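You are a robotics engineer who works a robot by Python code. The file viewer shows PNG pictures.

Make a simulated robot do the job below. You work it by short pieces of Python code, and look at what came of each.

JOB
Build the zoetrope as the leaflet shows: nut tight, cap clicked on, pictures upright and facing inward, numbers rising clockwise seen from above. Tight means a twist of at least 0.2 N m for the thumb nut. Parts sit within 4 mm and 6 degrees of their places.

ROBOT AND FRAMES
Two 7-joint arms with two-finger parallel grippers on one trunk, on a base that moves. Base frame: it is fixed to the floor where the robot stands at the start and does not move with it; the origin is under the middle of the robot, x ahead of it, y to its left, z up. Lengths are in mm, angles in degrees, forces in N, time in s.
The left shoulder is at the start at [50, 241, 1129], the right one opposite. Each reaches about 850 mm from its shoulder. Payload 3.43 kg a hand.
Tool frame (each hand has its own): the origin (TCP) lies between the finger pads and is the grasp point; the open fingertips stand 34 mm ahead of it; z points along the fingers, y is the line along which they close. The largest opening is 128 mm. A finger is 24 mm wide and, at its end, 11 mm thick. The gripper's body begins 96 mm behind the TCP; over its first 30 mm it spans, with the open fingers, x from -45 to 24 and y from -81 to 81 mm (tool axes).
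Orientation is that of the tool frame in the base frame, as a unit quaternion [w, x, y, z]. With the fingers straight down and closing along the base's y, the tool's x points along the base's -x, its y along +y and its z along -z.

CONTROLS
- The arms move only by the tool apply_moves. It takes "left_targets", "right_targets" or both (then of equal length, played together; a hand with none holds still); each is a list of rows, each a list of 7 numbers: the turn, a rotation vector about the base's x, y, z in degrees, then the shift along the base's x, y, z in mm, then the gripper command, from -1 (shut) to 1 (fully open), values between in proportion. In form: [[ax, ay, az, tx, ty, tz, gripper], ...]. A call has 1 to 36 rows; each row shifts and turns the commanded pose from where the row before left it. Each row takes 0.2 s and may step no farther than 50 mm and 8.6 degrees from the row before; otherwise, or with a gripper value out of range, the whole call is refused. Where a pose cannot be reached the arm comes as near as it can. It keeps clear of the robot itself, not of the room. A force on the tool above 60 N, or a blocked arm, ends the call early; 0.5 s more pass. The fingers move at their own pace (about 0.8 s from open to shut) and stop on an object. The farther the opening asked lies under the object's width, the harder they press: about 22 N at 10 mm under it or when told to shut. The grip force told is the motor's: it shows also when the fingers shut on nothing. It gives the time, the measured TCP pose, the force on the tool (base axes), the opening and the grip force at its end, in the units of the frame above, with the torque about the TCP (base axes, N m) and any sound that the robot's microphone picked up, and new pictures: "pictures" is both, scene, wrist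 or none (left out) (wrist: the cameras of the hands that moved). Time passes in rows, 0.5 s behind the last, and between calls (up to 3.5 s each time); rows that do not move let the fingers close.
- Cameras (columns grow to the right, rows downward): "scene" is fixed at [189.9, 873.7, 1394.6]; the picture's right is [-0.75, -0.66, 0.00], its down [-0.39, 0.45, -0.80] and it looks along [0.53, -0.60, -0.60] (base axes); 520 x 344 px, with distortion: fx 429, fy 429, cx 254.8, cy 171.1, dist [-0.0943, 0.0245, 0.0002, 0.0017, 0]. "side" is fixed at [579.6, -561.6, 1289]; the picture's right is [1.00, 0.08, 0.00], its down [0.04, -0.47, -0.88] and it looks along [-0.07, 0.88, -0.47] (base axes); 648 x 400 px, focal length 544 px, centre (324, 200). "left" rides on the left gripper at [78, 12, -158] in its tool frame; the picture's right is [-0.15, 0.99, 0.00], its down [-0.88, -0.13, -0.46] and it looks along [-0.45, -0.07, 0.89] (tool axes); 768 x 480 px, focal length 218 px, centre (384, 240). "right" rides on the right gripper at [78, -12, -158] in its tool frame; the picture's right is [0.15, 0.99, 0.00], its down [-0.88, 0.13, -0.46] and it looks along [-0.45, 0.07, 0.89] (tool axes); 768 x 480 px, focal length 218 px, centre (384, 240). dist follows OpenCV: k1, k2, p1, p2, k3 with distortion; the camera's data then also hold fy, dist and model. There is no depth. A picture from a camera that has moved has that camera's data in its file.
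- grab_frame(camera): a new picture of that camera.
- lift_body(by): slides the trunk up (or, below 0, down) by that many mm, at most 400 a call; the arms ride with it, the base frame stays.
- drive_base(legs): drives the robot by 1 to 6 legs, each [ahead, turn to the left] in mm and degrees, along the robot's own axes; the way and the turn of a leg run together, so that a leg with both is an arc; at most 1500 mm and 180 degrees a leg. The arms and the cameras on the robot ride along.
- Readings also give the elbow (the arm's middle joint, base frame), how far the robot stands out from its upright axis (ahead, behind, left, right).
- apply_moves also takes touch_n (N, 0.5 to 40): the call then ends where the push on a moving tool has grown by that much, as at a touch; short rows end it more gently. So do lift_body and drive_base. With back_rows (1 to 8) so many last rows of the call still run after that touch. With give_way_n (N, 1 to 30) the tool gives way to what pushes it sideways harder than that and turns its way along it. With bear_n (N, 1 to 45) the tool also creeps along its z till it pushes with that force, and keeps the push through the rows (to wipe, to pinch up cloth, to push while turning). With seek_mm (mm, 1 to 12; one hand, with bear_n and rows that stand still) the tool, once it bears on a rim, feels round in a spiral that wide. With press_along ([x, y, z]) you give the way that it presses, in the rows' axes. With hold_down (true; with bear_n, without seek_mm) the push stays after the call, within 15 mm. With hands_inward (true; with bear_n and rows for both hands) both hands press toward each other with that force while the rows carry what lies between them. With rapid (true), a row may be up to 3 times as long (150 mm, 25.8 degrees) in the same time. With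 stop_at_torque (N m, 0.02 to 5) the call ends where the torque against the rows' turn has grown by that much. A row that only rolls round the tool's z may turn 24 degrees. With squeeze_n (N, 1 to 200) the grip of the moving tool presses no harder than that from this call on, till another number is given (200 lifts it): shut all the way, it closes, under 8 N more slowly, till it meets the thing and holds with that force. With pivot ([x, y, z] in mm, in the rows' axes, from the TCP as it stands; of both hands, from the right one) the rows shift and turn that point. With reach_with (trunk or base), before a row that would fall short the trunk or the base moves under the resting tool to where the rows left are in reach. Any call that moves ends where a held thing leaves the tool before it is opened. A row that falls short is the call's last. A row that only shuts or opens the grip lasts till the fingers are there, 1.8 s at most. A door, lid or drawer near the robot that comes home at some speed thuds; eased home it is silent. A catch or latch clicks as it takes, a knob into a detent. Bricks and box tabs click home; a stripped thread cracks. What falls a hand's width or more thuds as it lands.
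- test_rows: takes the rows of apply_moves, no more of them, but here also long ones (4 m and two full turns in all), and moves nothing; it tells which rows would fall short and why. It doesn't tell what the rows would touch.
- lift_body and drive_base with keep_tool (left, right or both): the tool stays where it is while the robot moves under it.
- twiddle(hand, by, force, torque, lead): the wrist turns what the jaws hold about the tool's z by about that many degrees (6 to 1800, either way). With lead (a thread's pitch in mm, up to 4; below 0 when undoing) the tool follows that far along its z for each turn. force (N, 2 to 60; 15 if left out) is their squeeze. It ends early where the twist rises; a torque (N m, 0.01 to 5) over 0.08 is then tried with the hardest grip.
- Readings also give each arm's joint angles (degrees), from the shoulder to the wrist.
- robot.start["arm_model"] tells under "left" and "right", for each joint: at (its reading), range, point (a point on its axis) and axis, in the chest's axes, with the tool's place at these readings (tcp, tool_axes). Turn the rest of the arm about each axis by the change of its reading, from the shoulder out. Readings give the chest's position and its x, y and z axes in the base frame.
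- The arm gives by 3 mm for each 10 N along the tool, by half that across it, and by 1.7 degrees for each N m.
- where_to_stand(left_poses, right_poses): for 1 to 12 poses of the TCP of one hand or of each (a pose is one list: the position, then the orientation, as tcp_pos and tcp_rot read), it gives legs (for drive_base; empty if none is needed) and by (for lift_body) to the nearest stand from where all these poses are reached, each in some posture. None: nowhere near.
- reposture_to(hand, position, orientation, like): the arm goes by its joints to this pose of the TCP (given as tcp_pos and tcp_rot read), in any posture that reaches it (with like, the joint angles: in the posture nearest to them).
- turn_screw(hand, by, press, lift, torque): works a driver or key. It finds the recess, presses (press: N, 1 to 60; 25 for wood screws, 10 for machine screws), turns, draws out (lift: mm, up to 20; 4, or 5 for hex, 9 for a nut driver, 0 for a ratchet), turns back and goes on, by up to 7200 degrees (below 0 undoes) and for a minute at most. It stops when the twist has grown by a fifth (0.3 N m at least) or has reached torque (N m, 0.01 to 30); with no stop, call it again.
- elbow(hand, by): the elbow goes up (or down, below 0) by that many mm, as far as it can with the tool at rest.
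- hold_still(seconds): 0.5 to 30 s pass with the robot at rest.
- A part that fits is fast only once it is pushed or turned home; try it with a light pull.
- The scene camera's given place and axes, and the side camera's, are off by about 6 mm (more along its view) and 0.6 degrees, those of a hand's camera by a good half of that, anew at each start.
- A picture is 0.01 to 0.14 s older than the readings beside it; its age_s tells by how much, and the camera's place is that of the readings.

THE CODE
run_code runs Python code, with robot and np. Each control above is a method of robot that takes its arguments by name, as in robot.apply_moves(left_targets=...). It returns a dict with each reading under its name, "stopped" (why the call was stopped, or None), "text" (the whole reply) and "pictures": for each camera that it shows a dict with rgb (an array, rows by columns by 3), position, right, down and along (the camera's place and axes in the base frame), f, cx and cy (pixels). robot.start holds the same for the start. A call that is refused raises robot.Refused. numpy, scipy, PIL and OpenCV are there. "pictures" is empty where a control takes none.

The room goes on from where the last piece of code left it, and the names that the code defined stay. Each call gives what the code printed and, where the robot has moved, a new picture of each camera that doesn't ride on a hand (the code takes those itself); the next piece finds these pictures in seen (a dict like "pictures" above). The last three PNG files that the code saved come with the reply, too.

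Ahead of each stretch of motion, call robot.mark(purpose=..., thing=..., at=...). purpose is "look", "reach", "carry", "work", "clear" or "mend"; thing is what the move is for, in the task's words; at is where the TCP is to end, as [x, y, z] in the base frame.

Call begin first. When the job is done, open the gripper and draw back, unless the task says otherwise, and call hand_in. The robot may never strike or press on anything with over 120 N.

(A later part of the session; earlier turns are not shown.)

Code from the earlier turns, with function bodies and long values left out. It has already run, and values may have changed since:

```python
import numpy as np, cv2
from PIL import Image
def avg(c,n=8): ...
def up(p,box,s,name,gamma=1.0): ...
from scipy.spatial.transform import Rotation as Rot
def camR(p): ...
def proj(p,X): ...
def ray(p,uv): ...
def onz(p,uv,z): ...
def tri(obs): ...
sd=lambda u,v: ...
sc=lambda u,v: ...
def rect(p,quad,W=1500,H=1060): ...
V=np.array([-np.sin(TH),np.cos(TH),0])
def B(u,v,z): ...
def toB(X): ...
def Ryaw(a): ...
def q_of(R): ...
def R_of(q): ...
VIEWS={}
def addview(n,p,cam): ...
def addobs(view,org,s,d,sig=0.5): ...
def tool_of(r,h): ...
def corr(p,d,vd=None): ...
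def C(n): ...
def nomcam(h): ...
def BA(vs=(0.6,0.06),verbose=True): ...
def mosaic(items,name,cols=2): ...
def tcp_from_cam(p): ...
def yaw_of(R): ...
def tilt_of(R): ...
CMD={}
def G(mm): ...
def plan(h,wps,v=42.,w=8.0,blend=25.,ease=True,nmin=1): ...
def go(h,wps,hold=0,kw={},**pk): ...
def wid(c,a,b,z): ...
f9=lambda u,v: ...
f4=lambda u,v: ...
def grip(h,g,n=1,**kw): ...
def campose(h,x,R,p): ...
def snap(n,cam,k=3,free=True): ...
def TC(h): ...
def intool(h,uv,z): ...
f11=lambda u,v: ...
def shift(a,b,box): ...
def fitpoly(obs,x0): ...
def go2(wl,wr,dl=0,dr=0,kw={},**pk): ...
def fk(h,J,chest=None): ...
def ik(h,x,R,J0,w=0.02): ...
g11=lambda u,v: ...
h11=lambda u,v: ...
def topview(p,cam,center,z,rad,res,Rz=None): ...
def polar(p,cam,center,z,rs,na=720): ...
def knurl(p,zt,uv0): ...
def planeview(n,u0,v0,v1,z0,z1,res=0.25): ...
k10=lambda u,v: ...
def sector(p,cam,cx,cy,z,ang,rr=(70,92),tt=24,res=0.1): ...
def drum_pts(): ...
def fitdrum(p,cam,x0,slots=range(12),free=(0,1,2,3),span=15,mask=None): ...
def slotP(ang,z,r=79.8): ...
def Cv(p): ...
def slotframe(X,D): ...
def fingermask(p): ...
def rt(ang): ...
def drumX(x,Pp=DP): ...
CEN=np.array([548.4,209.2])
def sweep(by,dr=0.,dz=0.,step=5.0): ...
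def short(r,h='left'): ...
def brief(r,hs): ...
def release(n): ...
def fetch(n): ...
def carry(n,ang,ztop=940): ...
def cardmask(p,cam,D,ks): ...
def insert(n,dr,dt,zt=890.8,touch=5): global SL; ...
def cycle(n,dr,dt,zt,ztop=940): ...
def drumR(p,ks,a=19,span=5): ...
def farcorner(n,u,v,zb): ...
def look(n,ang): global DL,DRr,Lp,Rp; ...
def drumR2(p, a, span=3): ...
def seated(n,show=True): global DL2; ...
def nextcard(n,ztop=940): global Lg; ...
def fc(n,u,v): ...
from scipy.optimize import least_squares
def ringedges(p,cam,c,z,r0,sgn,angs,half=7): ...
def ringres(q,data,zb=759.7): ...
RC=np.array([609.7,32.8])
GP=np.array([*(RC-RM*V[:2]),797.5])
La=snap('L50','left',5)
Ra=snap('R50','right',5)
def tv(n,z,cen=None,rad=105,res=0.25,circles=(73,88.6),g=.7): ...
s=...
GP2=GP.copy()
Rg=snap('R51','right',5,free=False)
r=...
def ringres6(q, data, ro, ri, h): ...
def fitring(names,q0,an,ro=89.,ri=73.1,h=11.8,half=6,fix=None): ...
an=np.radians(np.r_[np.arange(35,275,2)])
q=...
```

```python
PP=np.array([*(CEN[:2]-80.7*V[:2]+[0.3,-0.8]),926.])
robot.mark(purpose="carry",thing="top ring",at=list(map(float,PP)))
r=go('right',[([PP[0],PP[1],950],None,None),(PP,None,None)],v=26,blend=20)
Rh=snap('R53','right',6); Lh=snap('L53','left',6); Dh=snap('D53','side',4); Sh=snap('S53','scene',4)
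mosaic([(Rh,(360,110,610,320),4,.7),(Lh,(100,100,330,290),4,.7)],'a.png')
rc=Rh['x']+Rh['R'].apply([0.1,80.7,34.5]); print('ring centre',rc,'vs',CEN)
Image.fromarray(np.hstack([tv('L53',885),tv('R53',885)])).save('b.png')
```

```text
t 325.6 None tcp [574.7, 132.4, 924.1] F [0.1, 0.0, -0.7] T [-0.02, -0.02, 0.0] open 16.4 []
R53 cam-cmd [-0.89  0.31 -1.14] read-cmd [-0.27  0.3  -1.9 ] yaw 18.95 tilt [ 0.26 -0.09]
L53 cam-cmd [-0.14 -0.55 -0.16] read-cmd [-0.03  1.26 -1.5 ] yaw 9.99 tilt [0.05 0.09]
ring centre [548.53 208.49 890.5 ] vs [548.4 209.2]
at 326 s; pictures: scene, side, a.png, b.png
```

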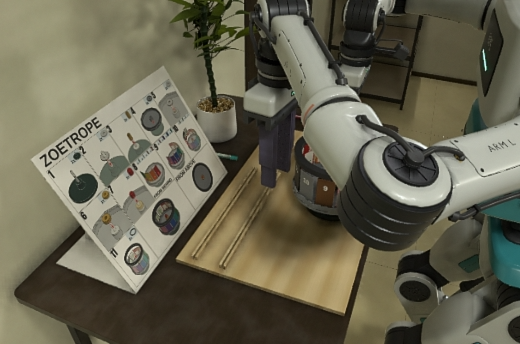

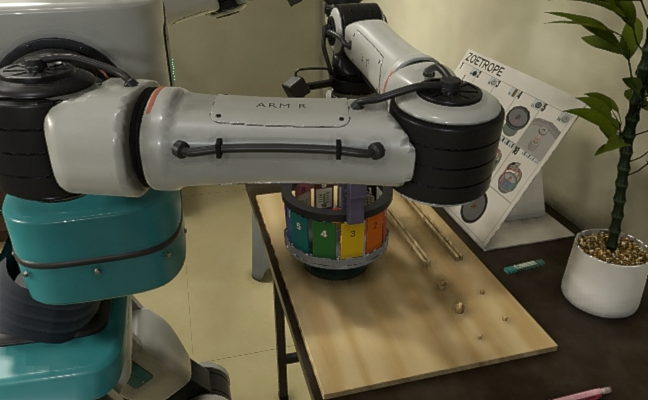

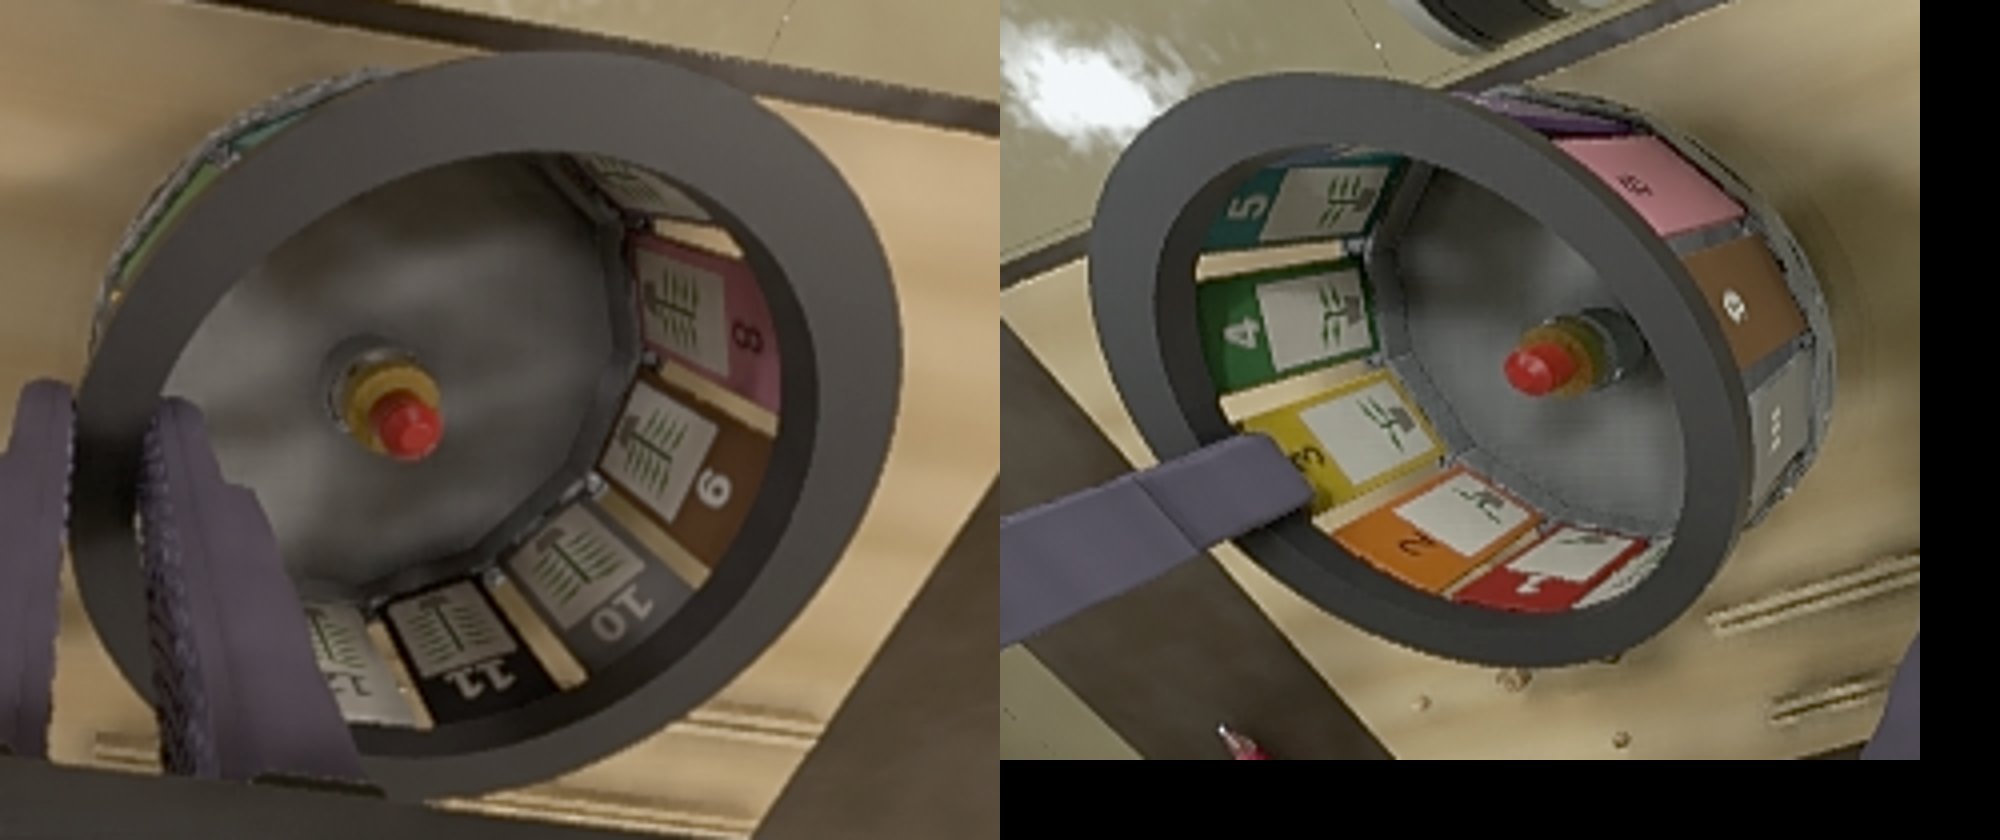

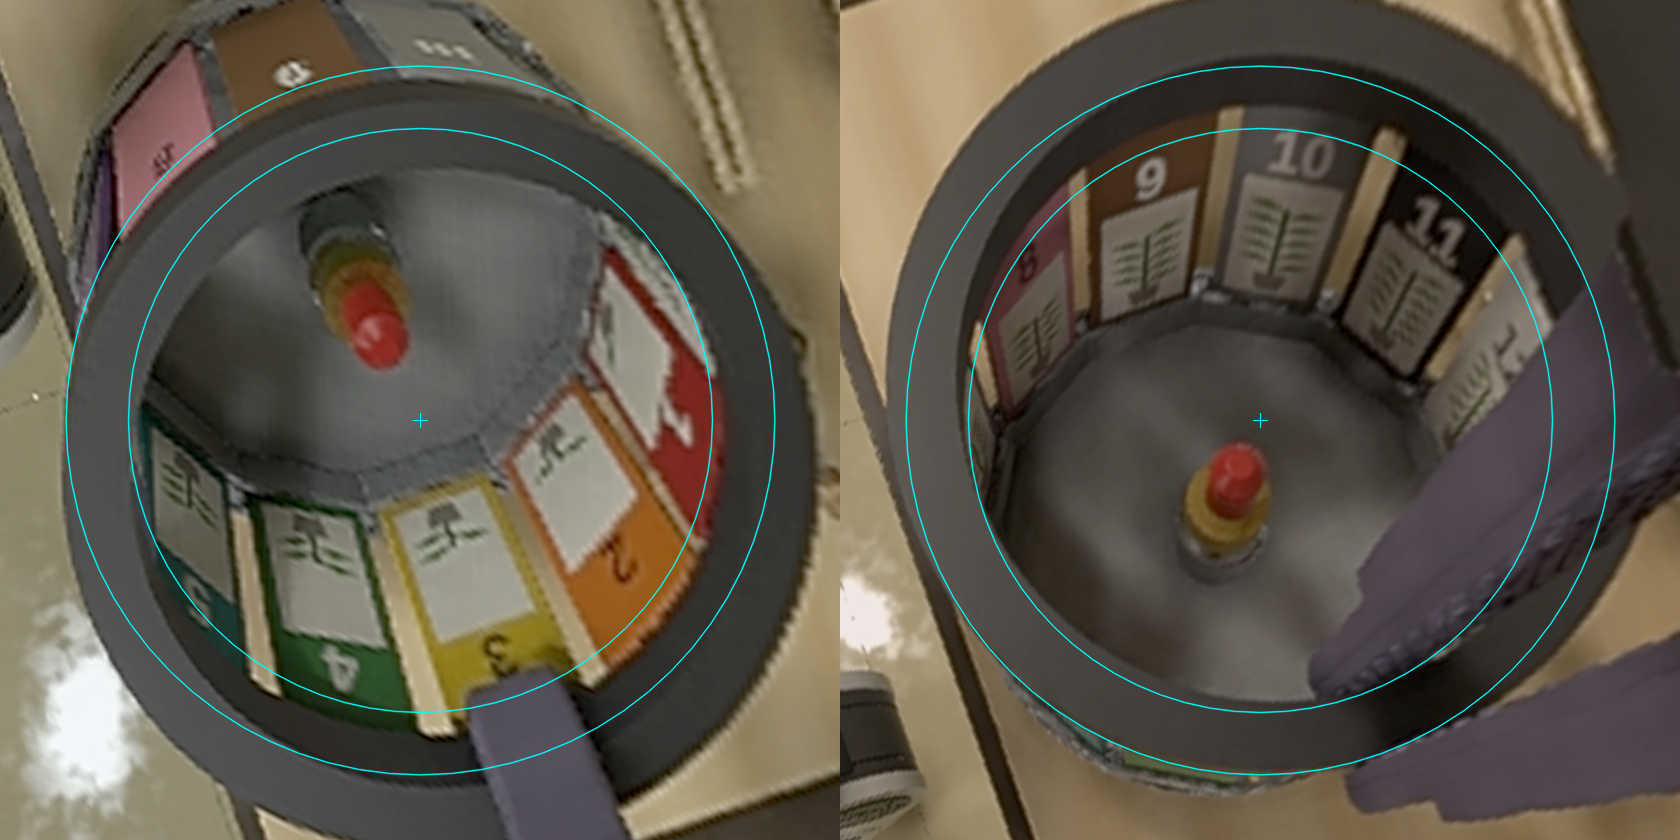

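```python
def tv2(n,z,cen,rad,res,circles,g=.7):
    return tv(n,z,cen,rad,res,circles,g)
a=np.hstack([tv2('L53',902.3,CEN,105,.25,(73.1,89)),tv2('R53',902.3,CEN,105,.25,(73.1,89))])
b=np.hstack([tv2('L53',859,CEN,21,.05,(4,7.5)),tv2('R53',859,CEN,21,.05,(4,7.5))])
Image.fromarray(a).save('a.png'); Image.fromarray(b).save('b.png')
# outer outline only, where the background is bright
def outer(n,an,q,half=6): return ringedges(VIEWS[n],C(n),q[:2],q[2]+9,90,1,np.radians(an),half)
q=np.array([548.5,208.5,890.5,0,0])
dL=(C('L53'),outer('L53',np.r_[165:275:2,300:372:2],q),[]); dR=(C('R53'),outer('R53',np.r_[45:200:2],q),[])
for nm,data in(('L',[dL]),('R',[dR]),('LR',[dL,dR])):
    s=least_squares(lambda a:ringres6(np.r_[a,890.5,0,0],data,89.,73.1,11.8),q[:2],loss='cauchy',f_scale=.3); print(nm,np.round(s.x,2),np.median(np.abs(s.fun)).round(2),len(s.fun))
s=least_squares(lambda a:ringres6(np.r_[a,0,0],[dL,dR],89.,73.1,11.8),q[:3],loss='cauchy',f_scale=.3); print('xyz',np.round(s.x,2),np.median(np.abs(s.fun)).round(2))
up(Dh,(265,175,410,290),10,'c.png',.7)
```

```text
L [547.72 209.99] 0.19 90
R [548.9  208.88] 0.1 77
LR [548.66 208.94] 0.34 167
xyz [548.09 209.18 889.86] 0.29
at 326 s; pictures: a.png, b.png, c.png
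```

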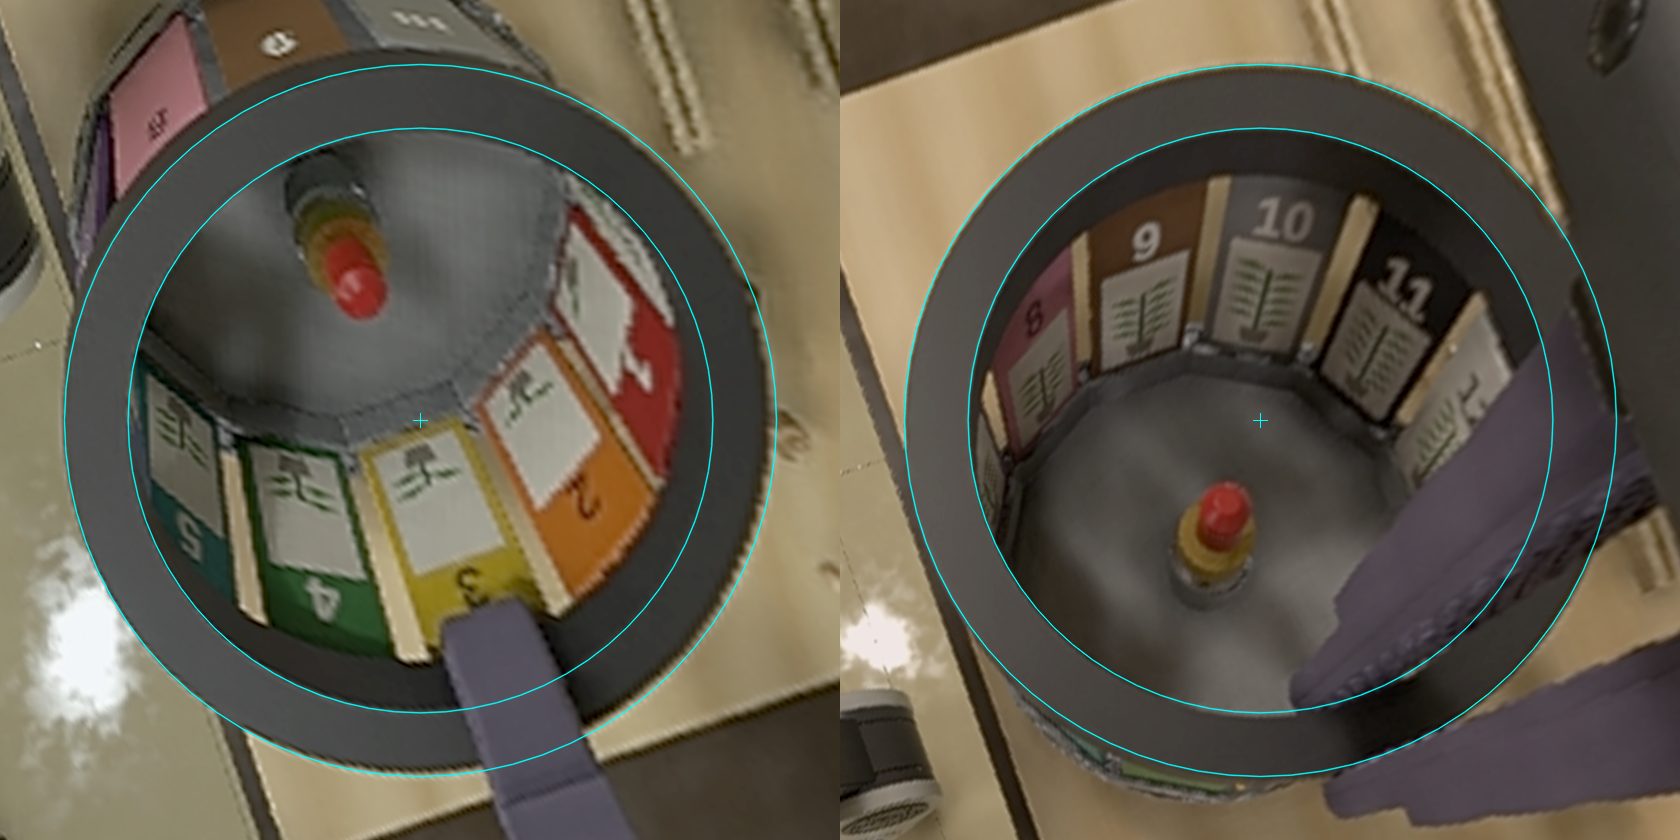

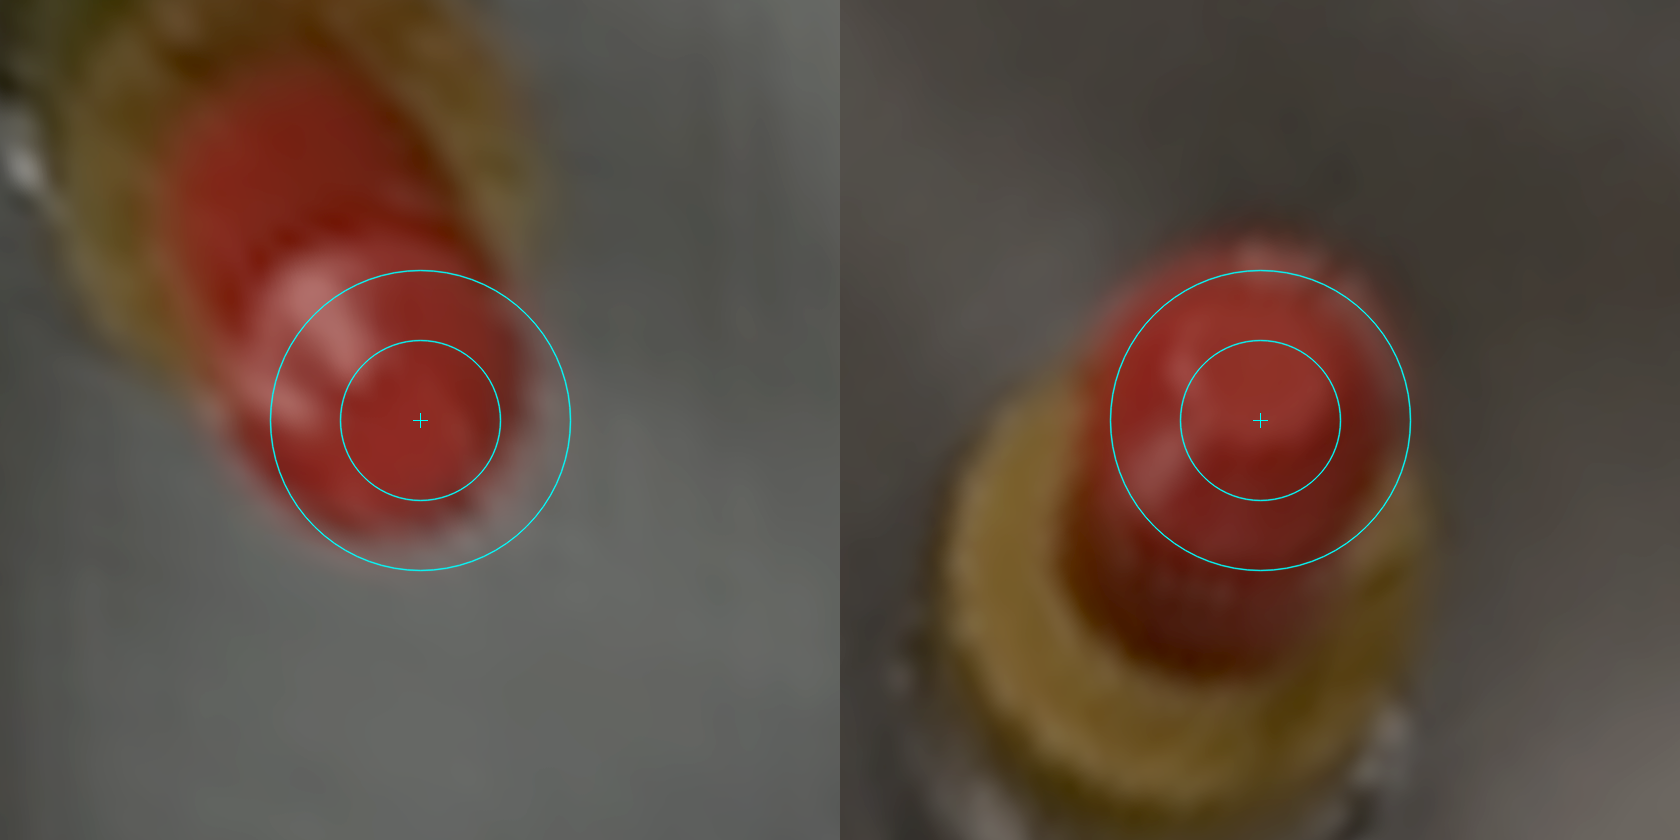

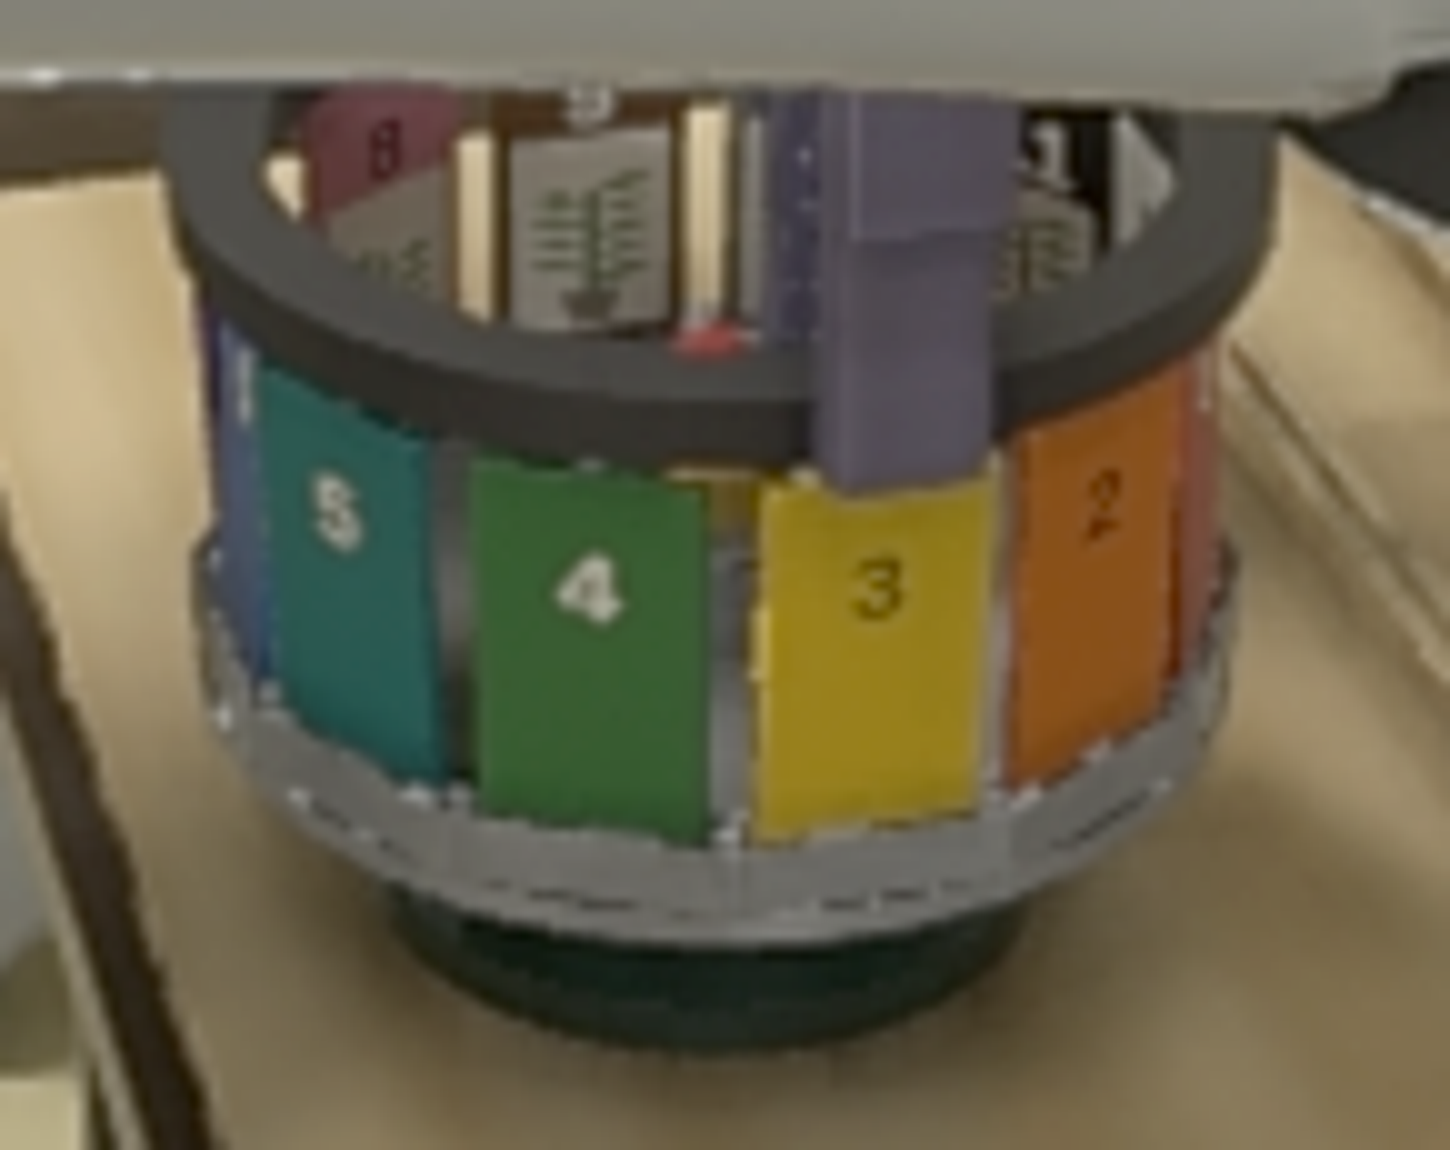

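```python
x=CMD['right'][0].copy(); Rk=CMD['right'][1]; XY=x[:2]+[-0.3,0.2]
robot.mark(purpose="carry",thing="top ring",at=[float(XY[0]),float(XY[1]),912.])
r=go('right',[([*XY,909.],None,None)],v=1.3,ease=False,kw=dict(touch_n=3))
print(r['text'][:200], r['stopped'])
if r['stopped']: CMD['right']=[np.array([*XY,r['right_tcp_pos'][2]+1.0]),Rk,-1]
Rh2=snap('R54','right',6,free=False); Lh2=snap('L54','left',6); Dh2=snap('D54','side',4)
print('ring bottom',Rh2['x']+Rh2['R'].apply([0.1,80.7,34.5]))
mosaic([(Rh2,(360,110,610,320),4,.7),(Lh2,(100,100,330,290),4,.7)],'a.png'); up(Dh2,(265,175,410,290),10,'c.png',.7)
```

```text
t 327.8 stopped in row 9 (right hand): the force on the tool changed by as much as was asked; the commanded pose now lies on the row's line, as far along as the tool got tcp [573.7, 132.9, 918.4] F [0.0, -0.2, 1.0] T [0.0, 0.05, -0.02] open 16.4 []
time: 327.8
left_tcp_pos: [544.3, 418.0, 988.5]
left_tcp_rot: [0.0, -0.087, 0.996, 0.0]
left_wrist_force: [-0.3, -0.1, 0.1]
left_wrist_torque: [0.01, -0.01, -0.02]
left_opening: 40.2
left_grip_force:  stopped in row 9 (right hand): the force on the tool changed by as much as was asked; the commanded pose now lies on the row's line, as far along as the tool got
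R54 cam-cmd [-0.53  1.09  0.08] read-cmd [-0.97  0.6  -1.  ] yaw 18.95 tilt [ 0.11 -0.03]
L54 cam-cmd [-0.25 -0.64 -0.16] read-cmd [-0.23  1.16 -1.5 ] yaw 9.99 tilt [0.05 0.1 ]
ring bottom [547.68 209.42 884.35]
at 328 s; pictures: scene, side, a.png, c.png
```

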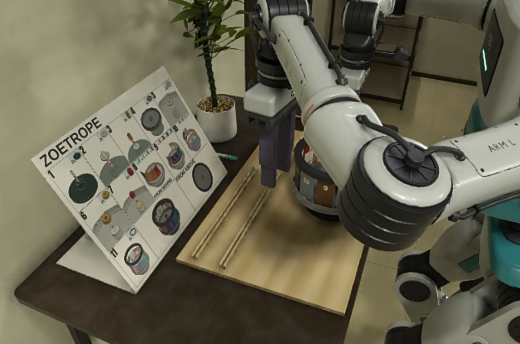

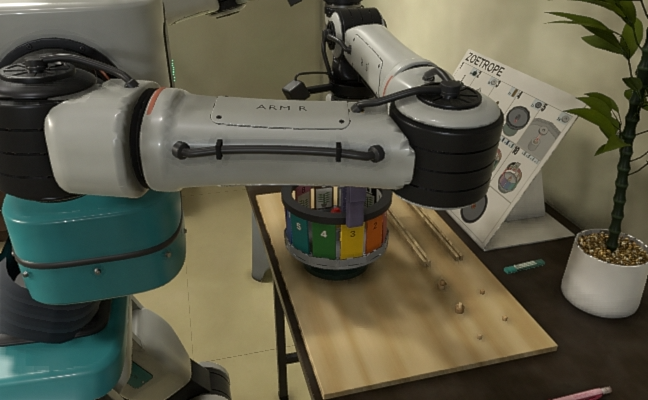

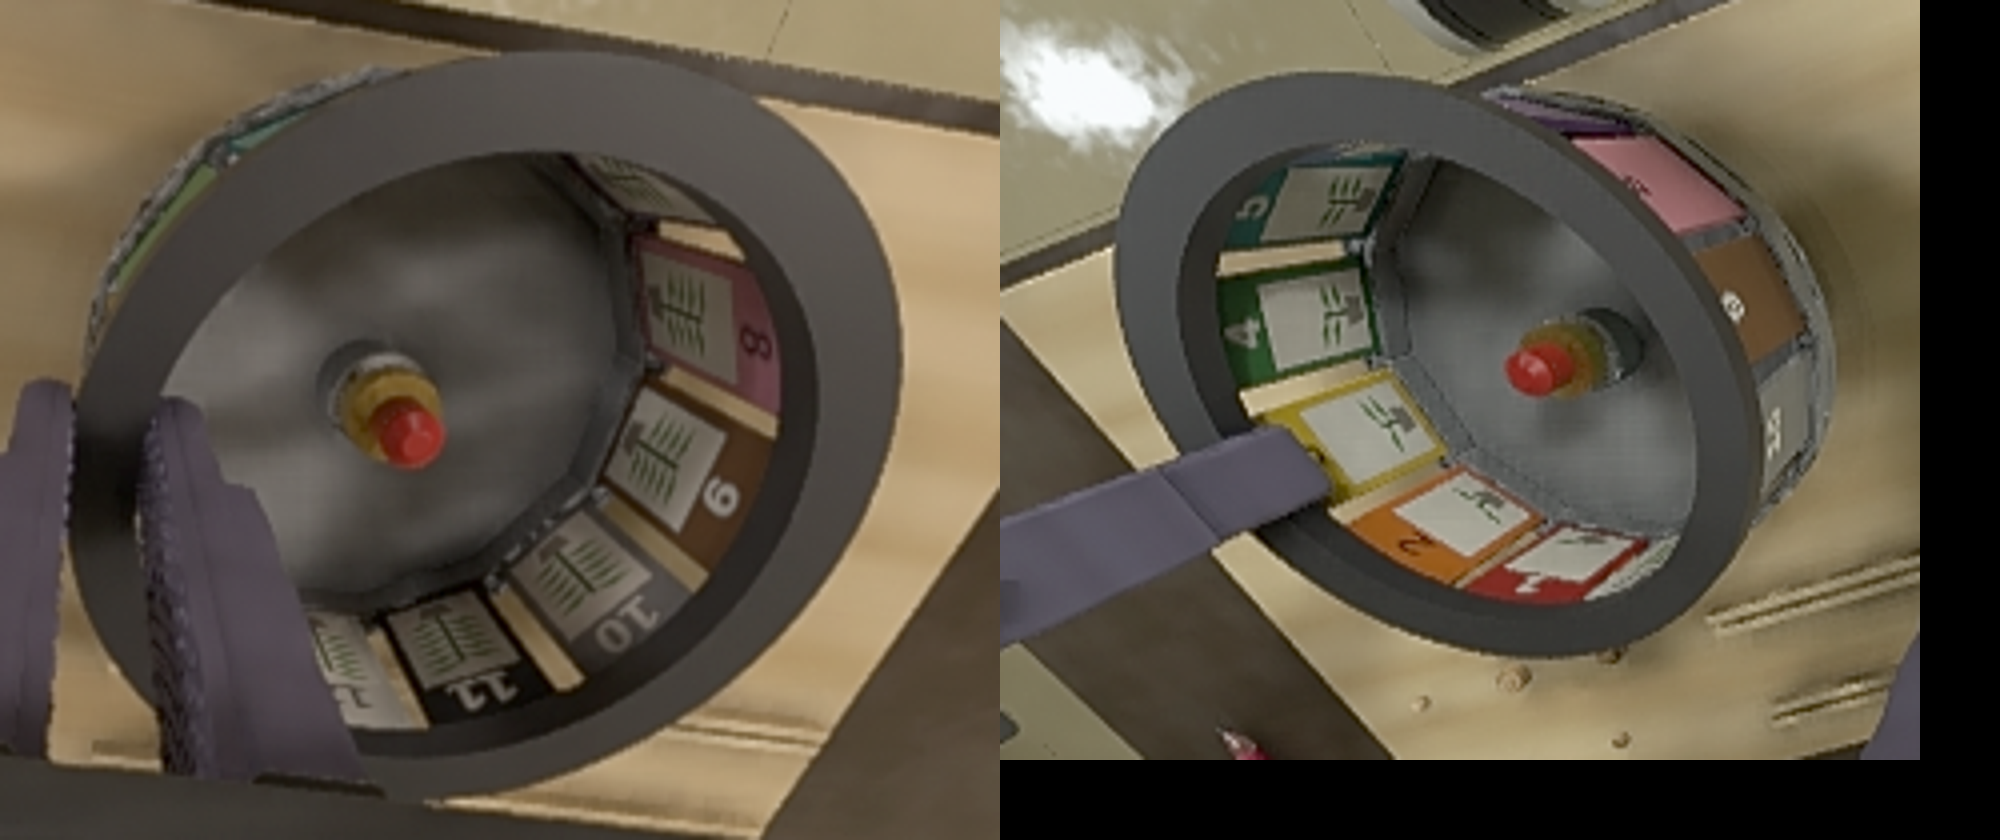

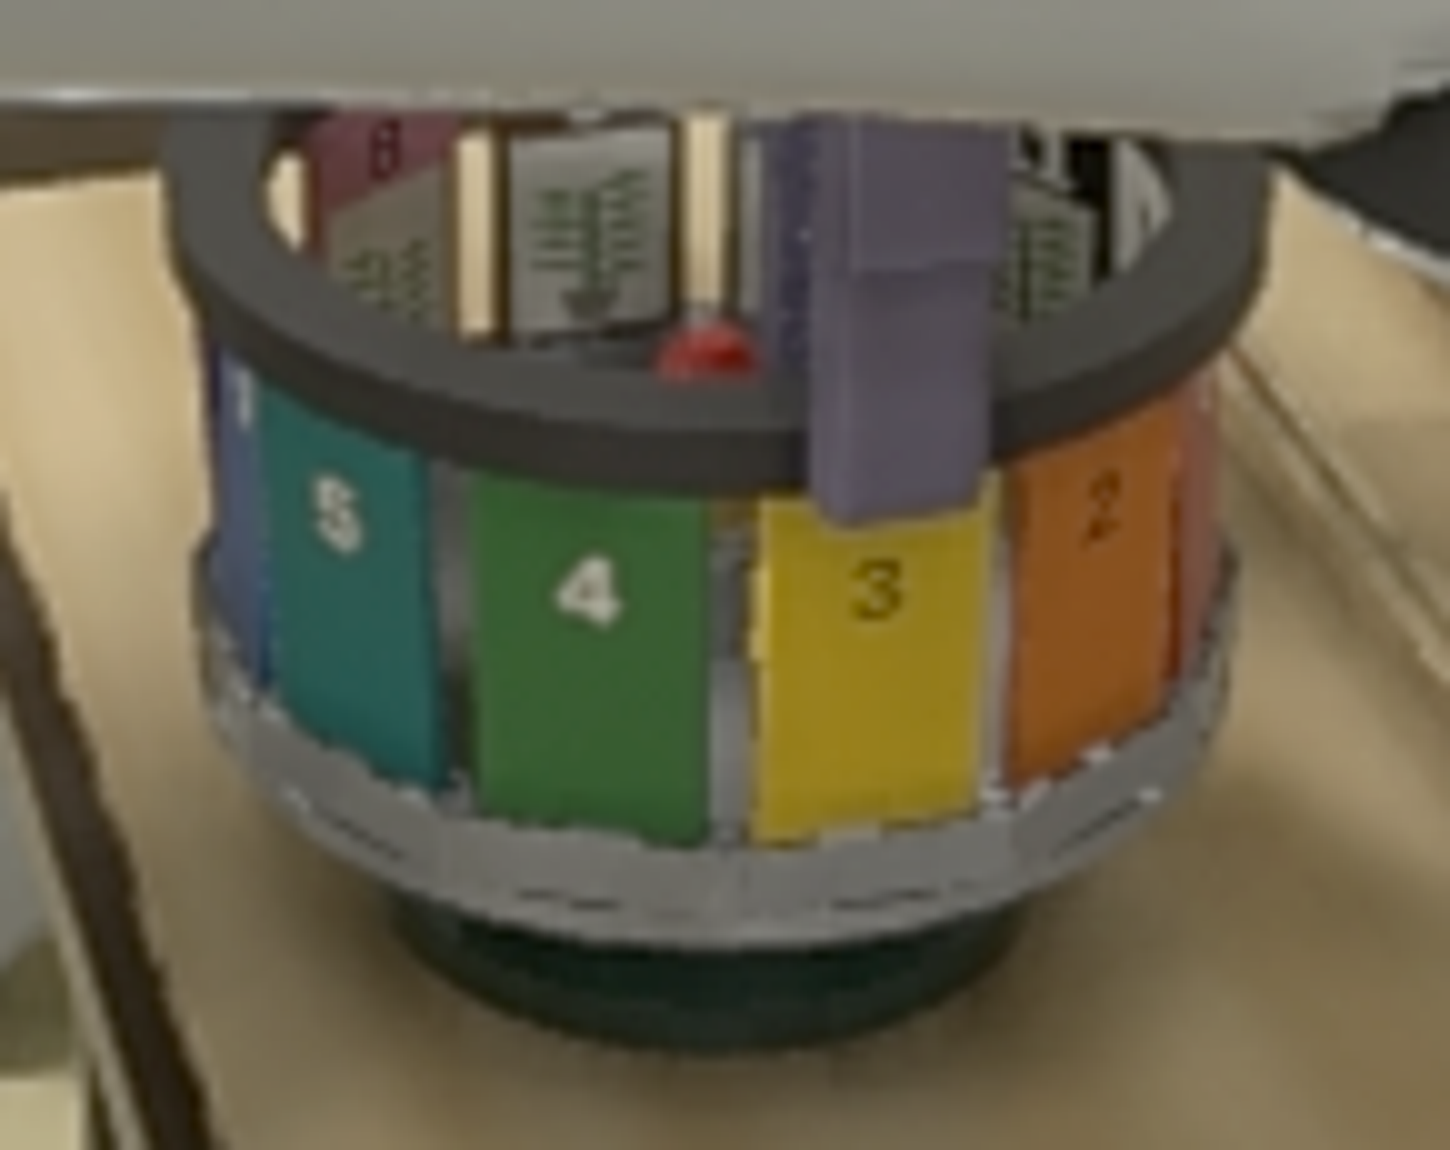

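```python
cs=C('Sc12b'); cd=C('D50')
TL,e1=tri([(cs,np.array([93/3,478/3])),(cd,np.array([469,50.]))]); TR,e2=tri([(cs,np.array([490/3,198/3])),(cd,np.array([577,118.]))]); BR,e3=tri([(cs,np.array([682/3,518/3])),(cd,np.array([485,250.]))])
print(toB(TL),toB(TR),toB(BR),e1,e2,e3)
ex=(TR-TL); Wl=np.linalg.norm(ex); ex/=Wl; ey=BR-TR; ey-=ex*(ey@ex); Hl=np.linalg.norm(ey); ey/=Hl; print(Wl,Hl)
def leaf(n,box,res):
    xs=np.arange(box[0],box[2],res); ys=np.arange(box[1],box[3],res); X,Y=np.meshgrid(xs,ys)
    P=TL+X.ravel()[:,None]*ex+Y.ravel()[:,None]*ey; uv=proj(C(n),P)-.5
    return cv2.remap(VIEWS[n]['rgb'],uv[:,0].reshape(X.shape).astype(np.float32),uv[:,1].reshape(X.shape).astype(np.float32),cv2.INTER_CUBIC)
Image.fromarray(leaf('Sc12b',(0,0,Wl,Hl),.3)).save('a.png')
# rank the views by resolution on the "from behind" picture
Pc=TL+0.47*Wl*ex+0.86*Hl*ey
rk=[]
for n,p in VIEWS.items():
    c=C(n); uv=proj(c,[Pc,Pc+ex,Pc+ey]); d=(Pc-c['position'])@c['along']
    h,w=p['rgb'].shape[:2]
    if d>0 and 15<uv[0,0]<w-15 and 15<uv[0,1]<h-15:
        rk.append((round(float(np.linalg.norm(uv[2]-uv[0])),2),round(float(np.linalg.norm(uv[1]-uv[0])),2),n,np.round(uv[0]).tolist()))
rk.sort(reverse=True); print(rk[:45])
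```

```text
[ 422.59  365.98 1012.36] [ 417.    -32.03 1000.62] [274.89 -34.62 753.27] [array([0.2, 0.4]), array([ 0.2, -0.3])] [array([3.1, 5.8]), array([ 5.9, -7.4])] [array([-0.2, -0.2]), array([-0.4,  0.2])]
398.222203919192 285.0313174674152
[(1.83, 0.8, 'R26', [36.0, 182.0]), (1.76, 0.79, 'R25', [45.0, 177.0]), (1.58, 1.68, 'R21', [739.0, 173.0]), (1.51, 1.65, 'Lg7', [559.0, 68.0]), (1.25, 1.77, 'L46', [482.0, 42.0]), (1.24, 1.27, 'L42', [548.0, 140.0]), (1.11, 1.02, 'Lg9', [538.0, 195.0]), (1.11, 0.78, 'R3', [670.0, 386.0]), (1.02, 1.36, 'Lg11', [479.0, 118.0]), (1.01, 0.82, 'Lg5', [530.0, 240.0]), (0.99, 0.76, 'R7', [572.0, 384.0]), (0.98, 1.08, 'L41', [524.0, 137.0]), (0.97, 0.62, 'R51', [659.0, 448.0]), (0.9, 1.06, 'Lg8', [476.0, 179.0]), (0.89, 0.71, 'L13', [419.0, 405.0]), (0.87, 0.51, 'R18', [485.0, 430.0]), (0.86, 0.67, 'R2', [629.0, 350.0]), (0.85, 0.86, 'Lg4', [475.0, 227.0]), (0.84, 0.57, 'R50', [636.0, 421.0]), (0.83, 0.69, 'R6', [552.0, 357.0]), (0.79, 0.67, 'L16', [535.0, 372.0]), (0.79, 0.62, 'R5', [480.0, 406.0]), (0.75, 0.64, 'L11', [415.0, 376.0]), (0.74, 0.59, 'R10', [476.0, 394.0]), (0.73, 0.47, 'R17', [473.0, 400.0]), (0.71, 0.63, 'L15', [526.0, 357.0]), (0.7, 0.57, 'R20', [472.0, 386.0]), (0.67, 0.56, 'R24', [471.0, 379.0]), (0.63, 0.57, 'L14', [515.0, 340.0]), (0.63, 0.53, 'R4', [468.0, 368.0]), (0.63, 0.53, 'R19', [466.0, 369.0]), (0.62, 0.53, 'R23', [466.0, 365.0]), (0.61, 0.6, 'L17', [497.0, 212.0]), (0.61, 0.52, 'R9', [466.0, 364.0]), (0.6, 0.52, 'R8', [464.0, 361.0]), (0.58, 0.53, 'L12', [411.0, 336.0]), (0.58, 0.49, 'R54', [501.0, 358.0]), (0.57, 0.49, 'R53', [501.0, 354.0]), (0.54, 0.45, 'R52', [578.0, 352.0]), (0.51, 0.5, 'R14', [538.0, 290.0]), (0.51, 0.5, 'R11', [537.0, 289.0]), (0.5, 0.46, 'Rs9', [560.0, 306.0]), (0.5, 0.46, 'Rs8',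 [560.0, 306.0]), (0.5, 0.46, 'Rs7', [560.0, 306.0]), (0.5, 0.46, 'Rs6', [560.0, 306.0])]
at 328 s; pictures: a.png
```

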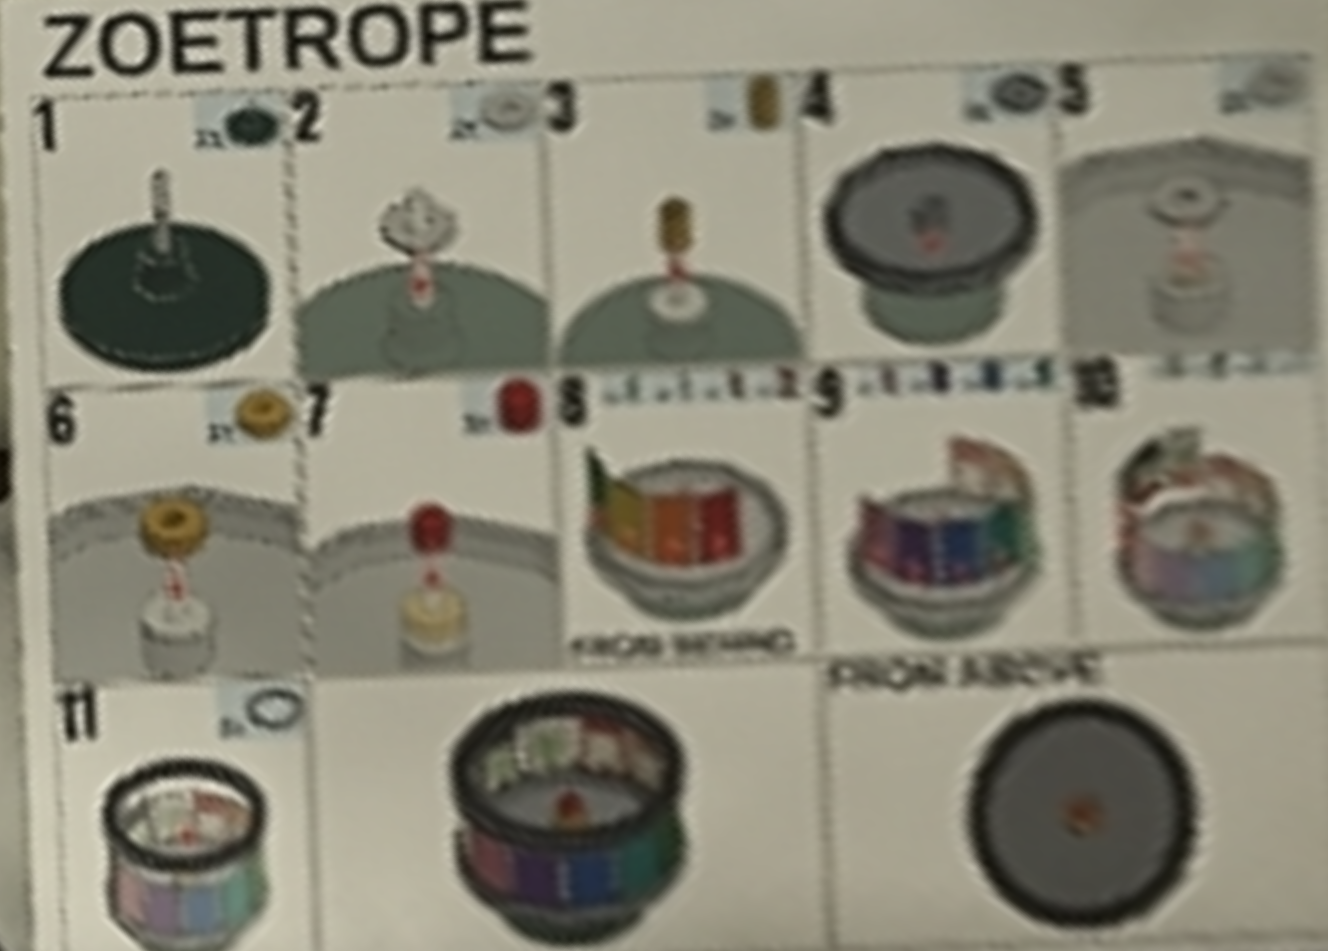

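```python
def lab(a,t):
    a=(255*(a/255.)**.7).astype(np.uint8).copy(); cv2.putText(a,t,(5,22),0,.8,(255,0,0),2); return a
ims=[lab(leaf(n,(110,185,235,305),.22),n) for n in ['Lg7','L46','L42','R21','Lg11','Lg9']]
Image.fromarray(np.vstack([np.hstack(ims[:3]),np.hstack(ims[3:])])).save('a.png')
Pc=TL+55*ex+245*ey; rk=[]
for n,p in VIEWS.items():
    c=C(n); uv=proj(c,[Pc,Pc+ex,Pc+ey]); d=(Pc-c['position'])@c['along']; h,w=p['rgb'].shape[:2]
    if d>0 and 15<uv[0,0]<w-15 and 15<uv[0,1]<285:
        rk.append((round(float(np.linalg.norm(uv[2]-uv[0])),2),round(float(np.linalg.norm(uv[1]-uv[0])),2),n))
rk.sort(reverse=True); print(rk[:12])
ims=[lab(leaf(n,(0,185,125,305),.22),n) for _,_,n in rk[:6]]
Image.fromarray(np.vstack([np.hstack(ims[:3]),np.hstack(ims[3:])])).save('b.png')
```

```text
[(1.57, 0.55, 'R26'), (1.52, 0.55, 'R25'), (1.47, 1.54, 'Lg5'), (1.21, 1.64, 'Lg4'), (0.76, 0.91, 'L17'), (0.5, 0.53, 'L54'), (0.5, 0.53, 'L53'), (0.5, 0.53, 'L52'), (0.5, 0.53, 'L50'), (0.5, 0.47, 'Sc12b'), (0.5, 0.47, 'S8'), (0.5, 0.47, 'S53')]
at 328 s; pictures: a.png, b.png
```

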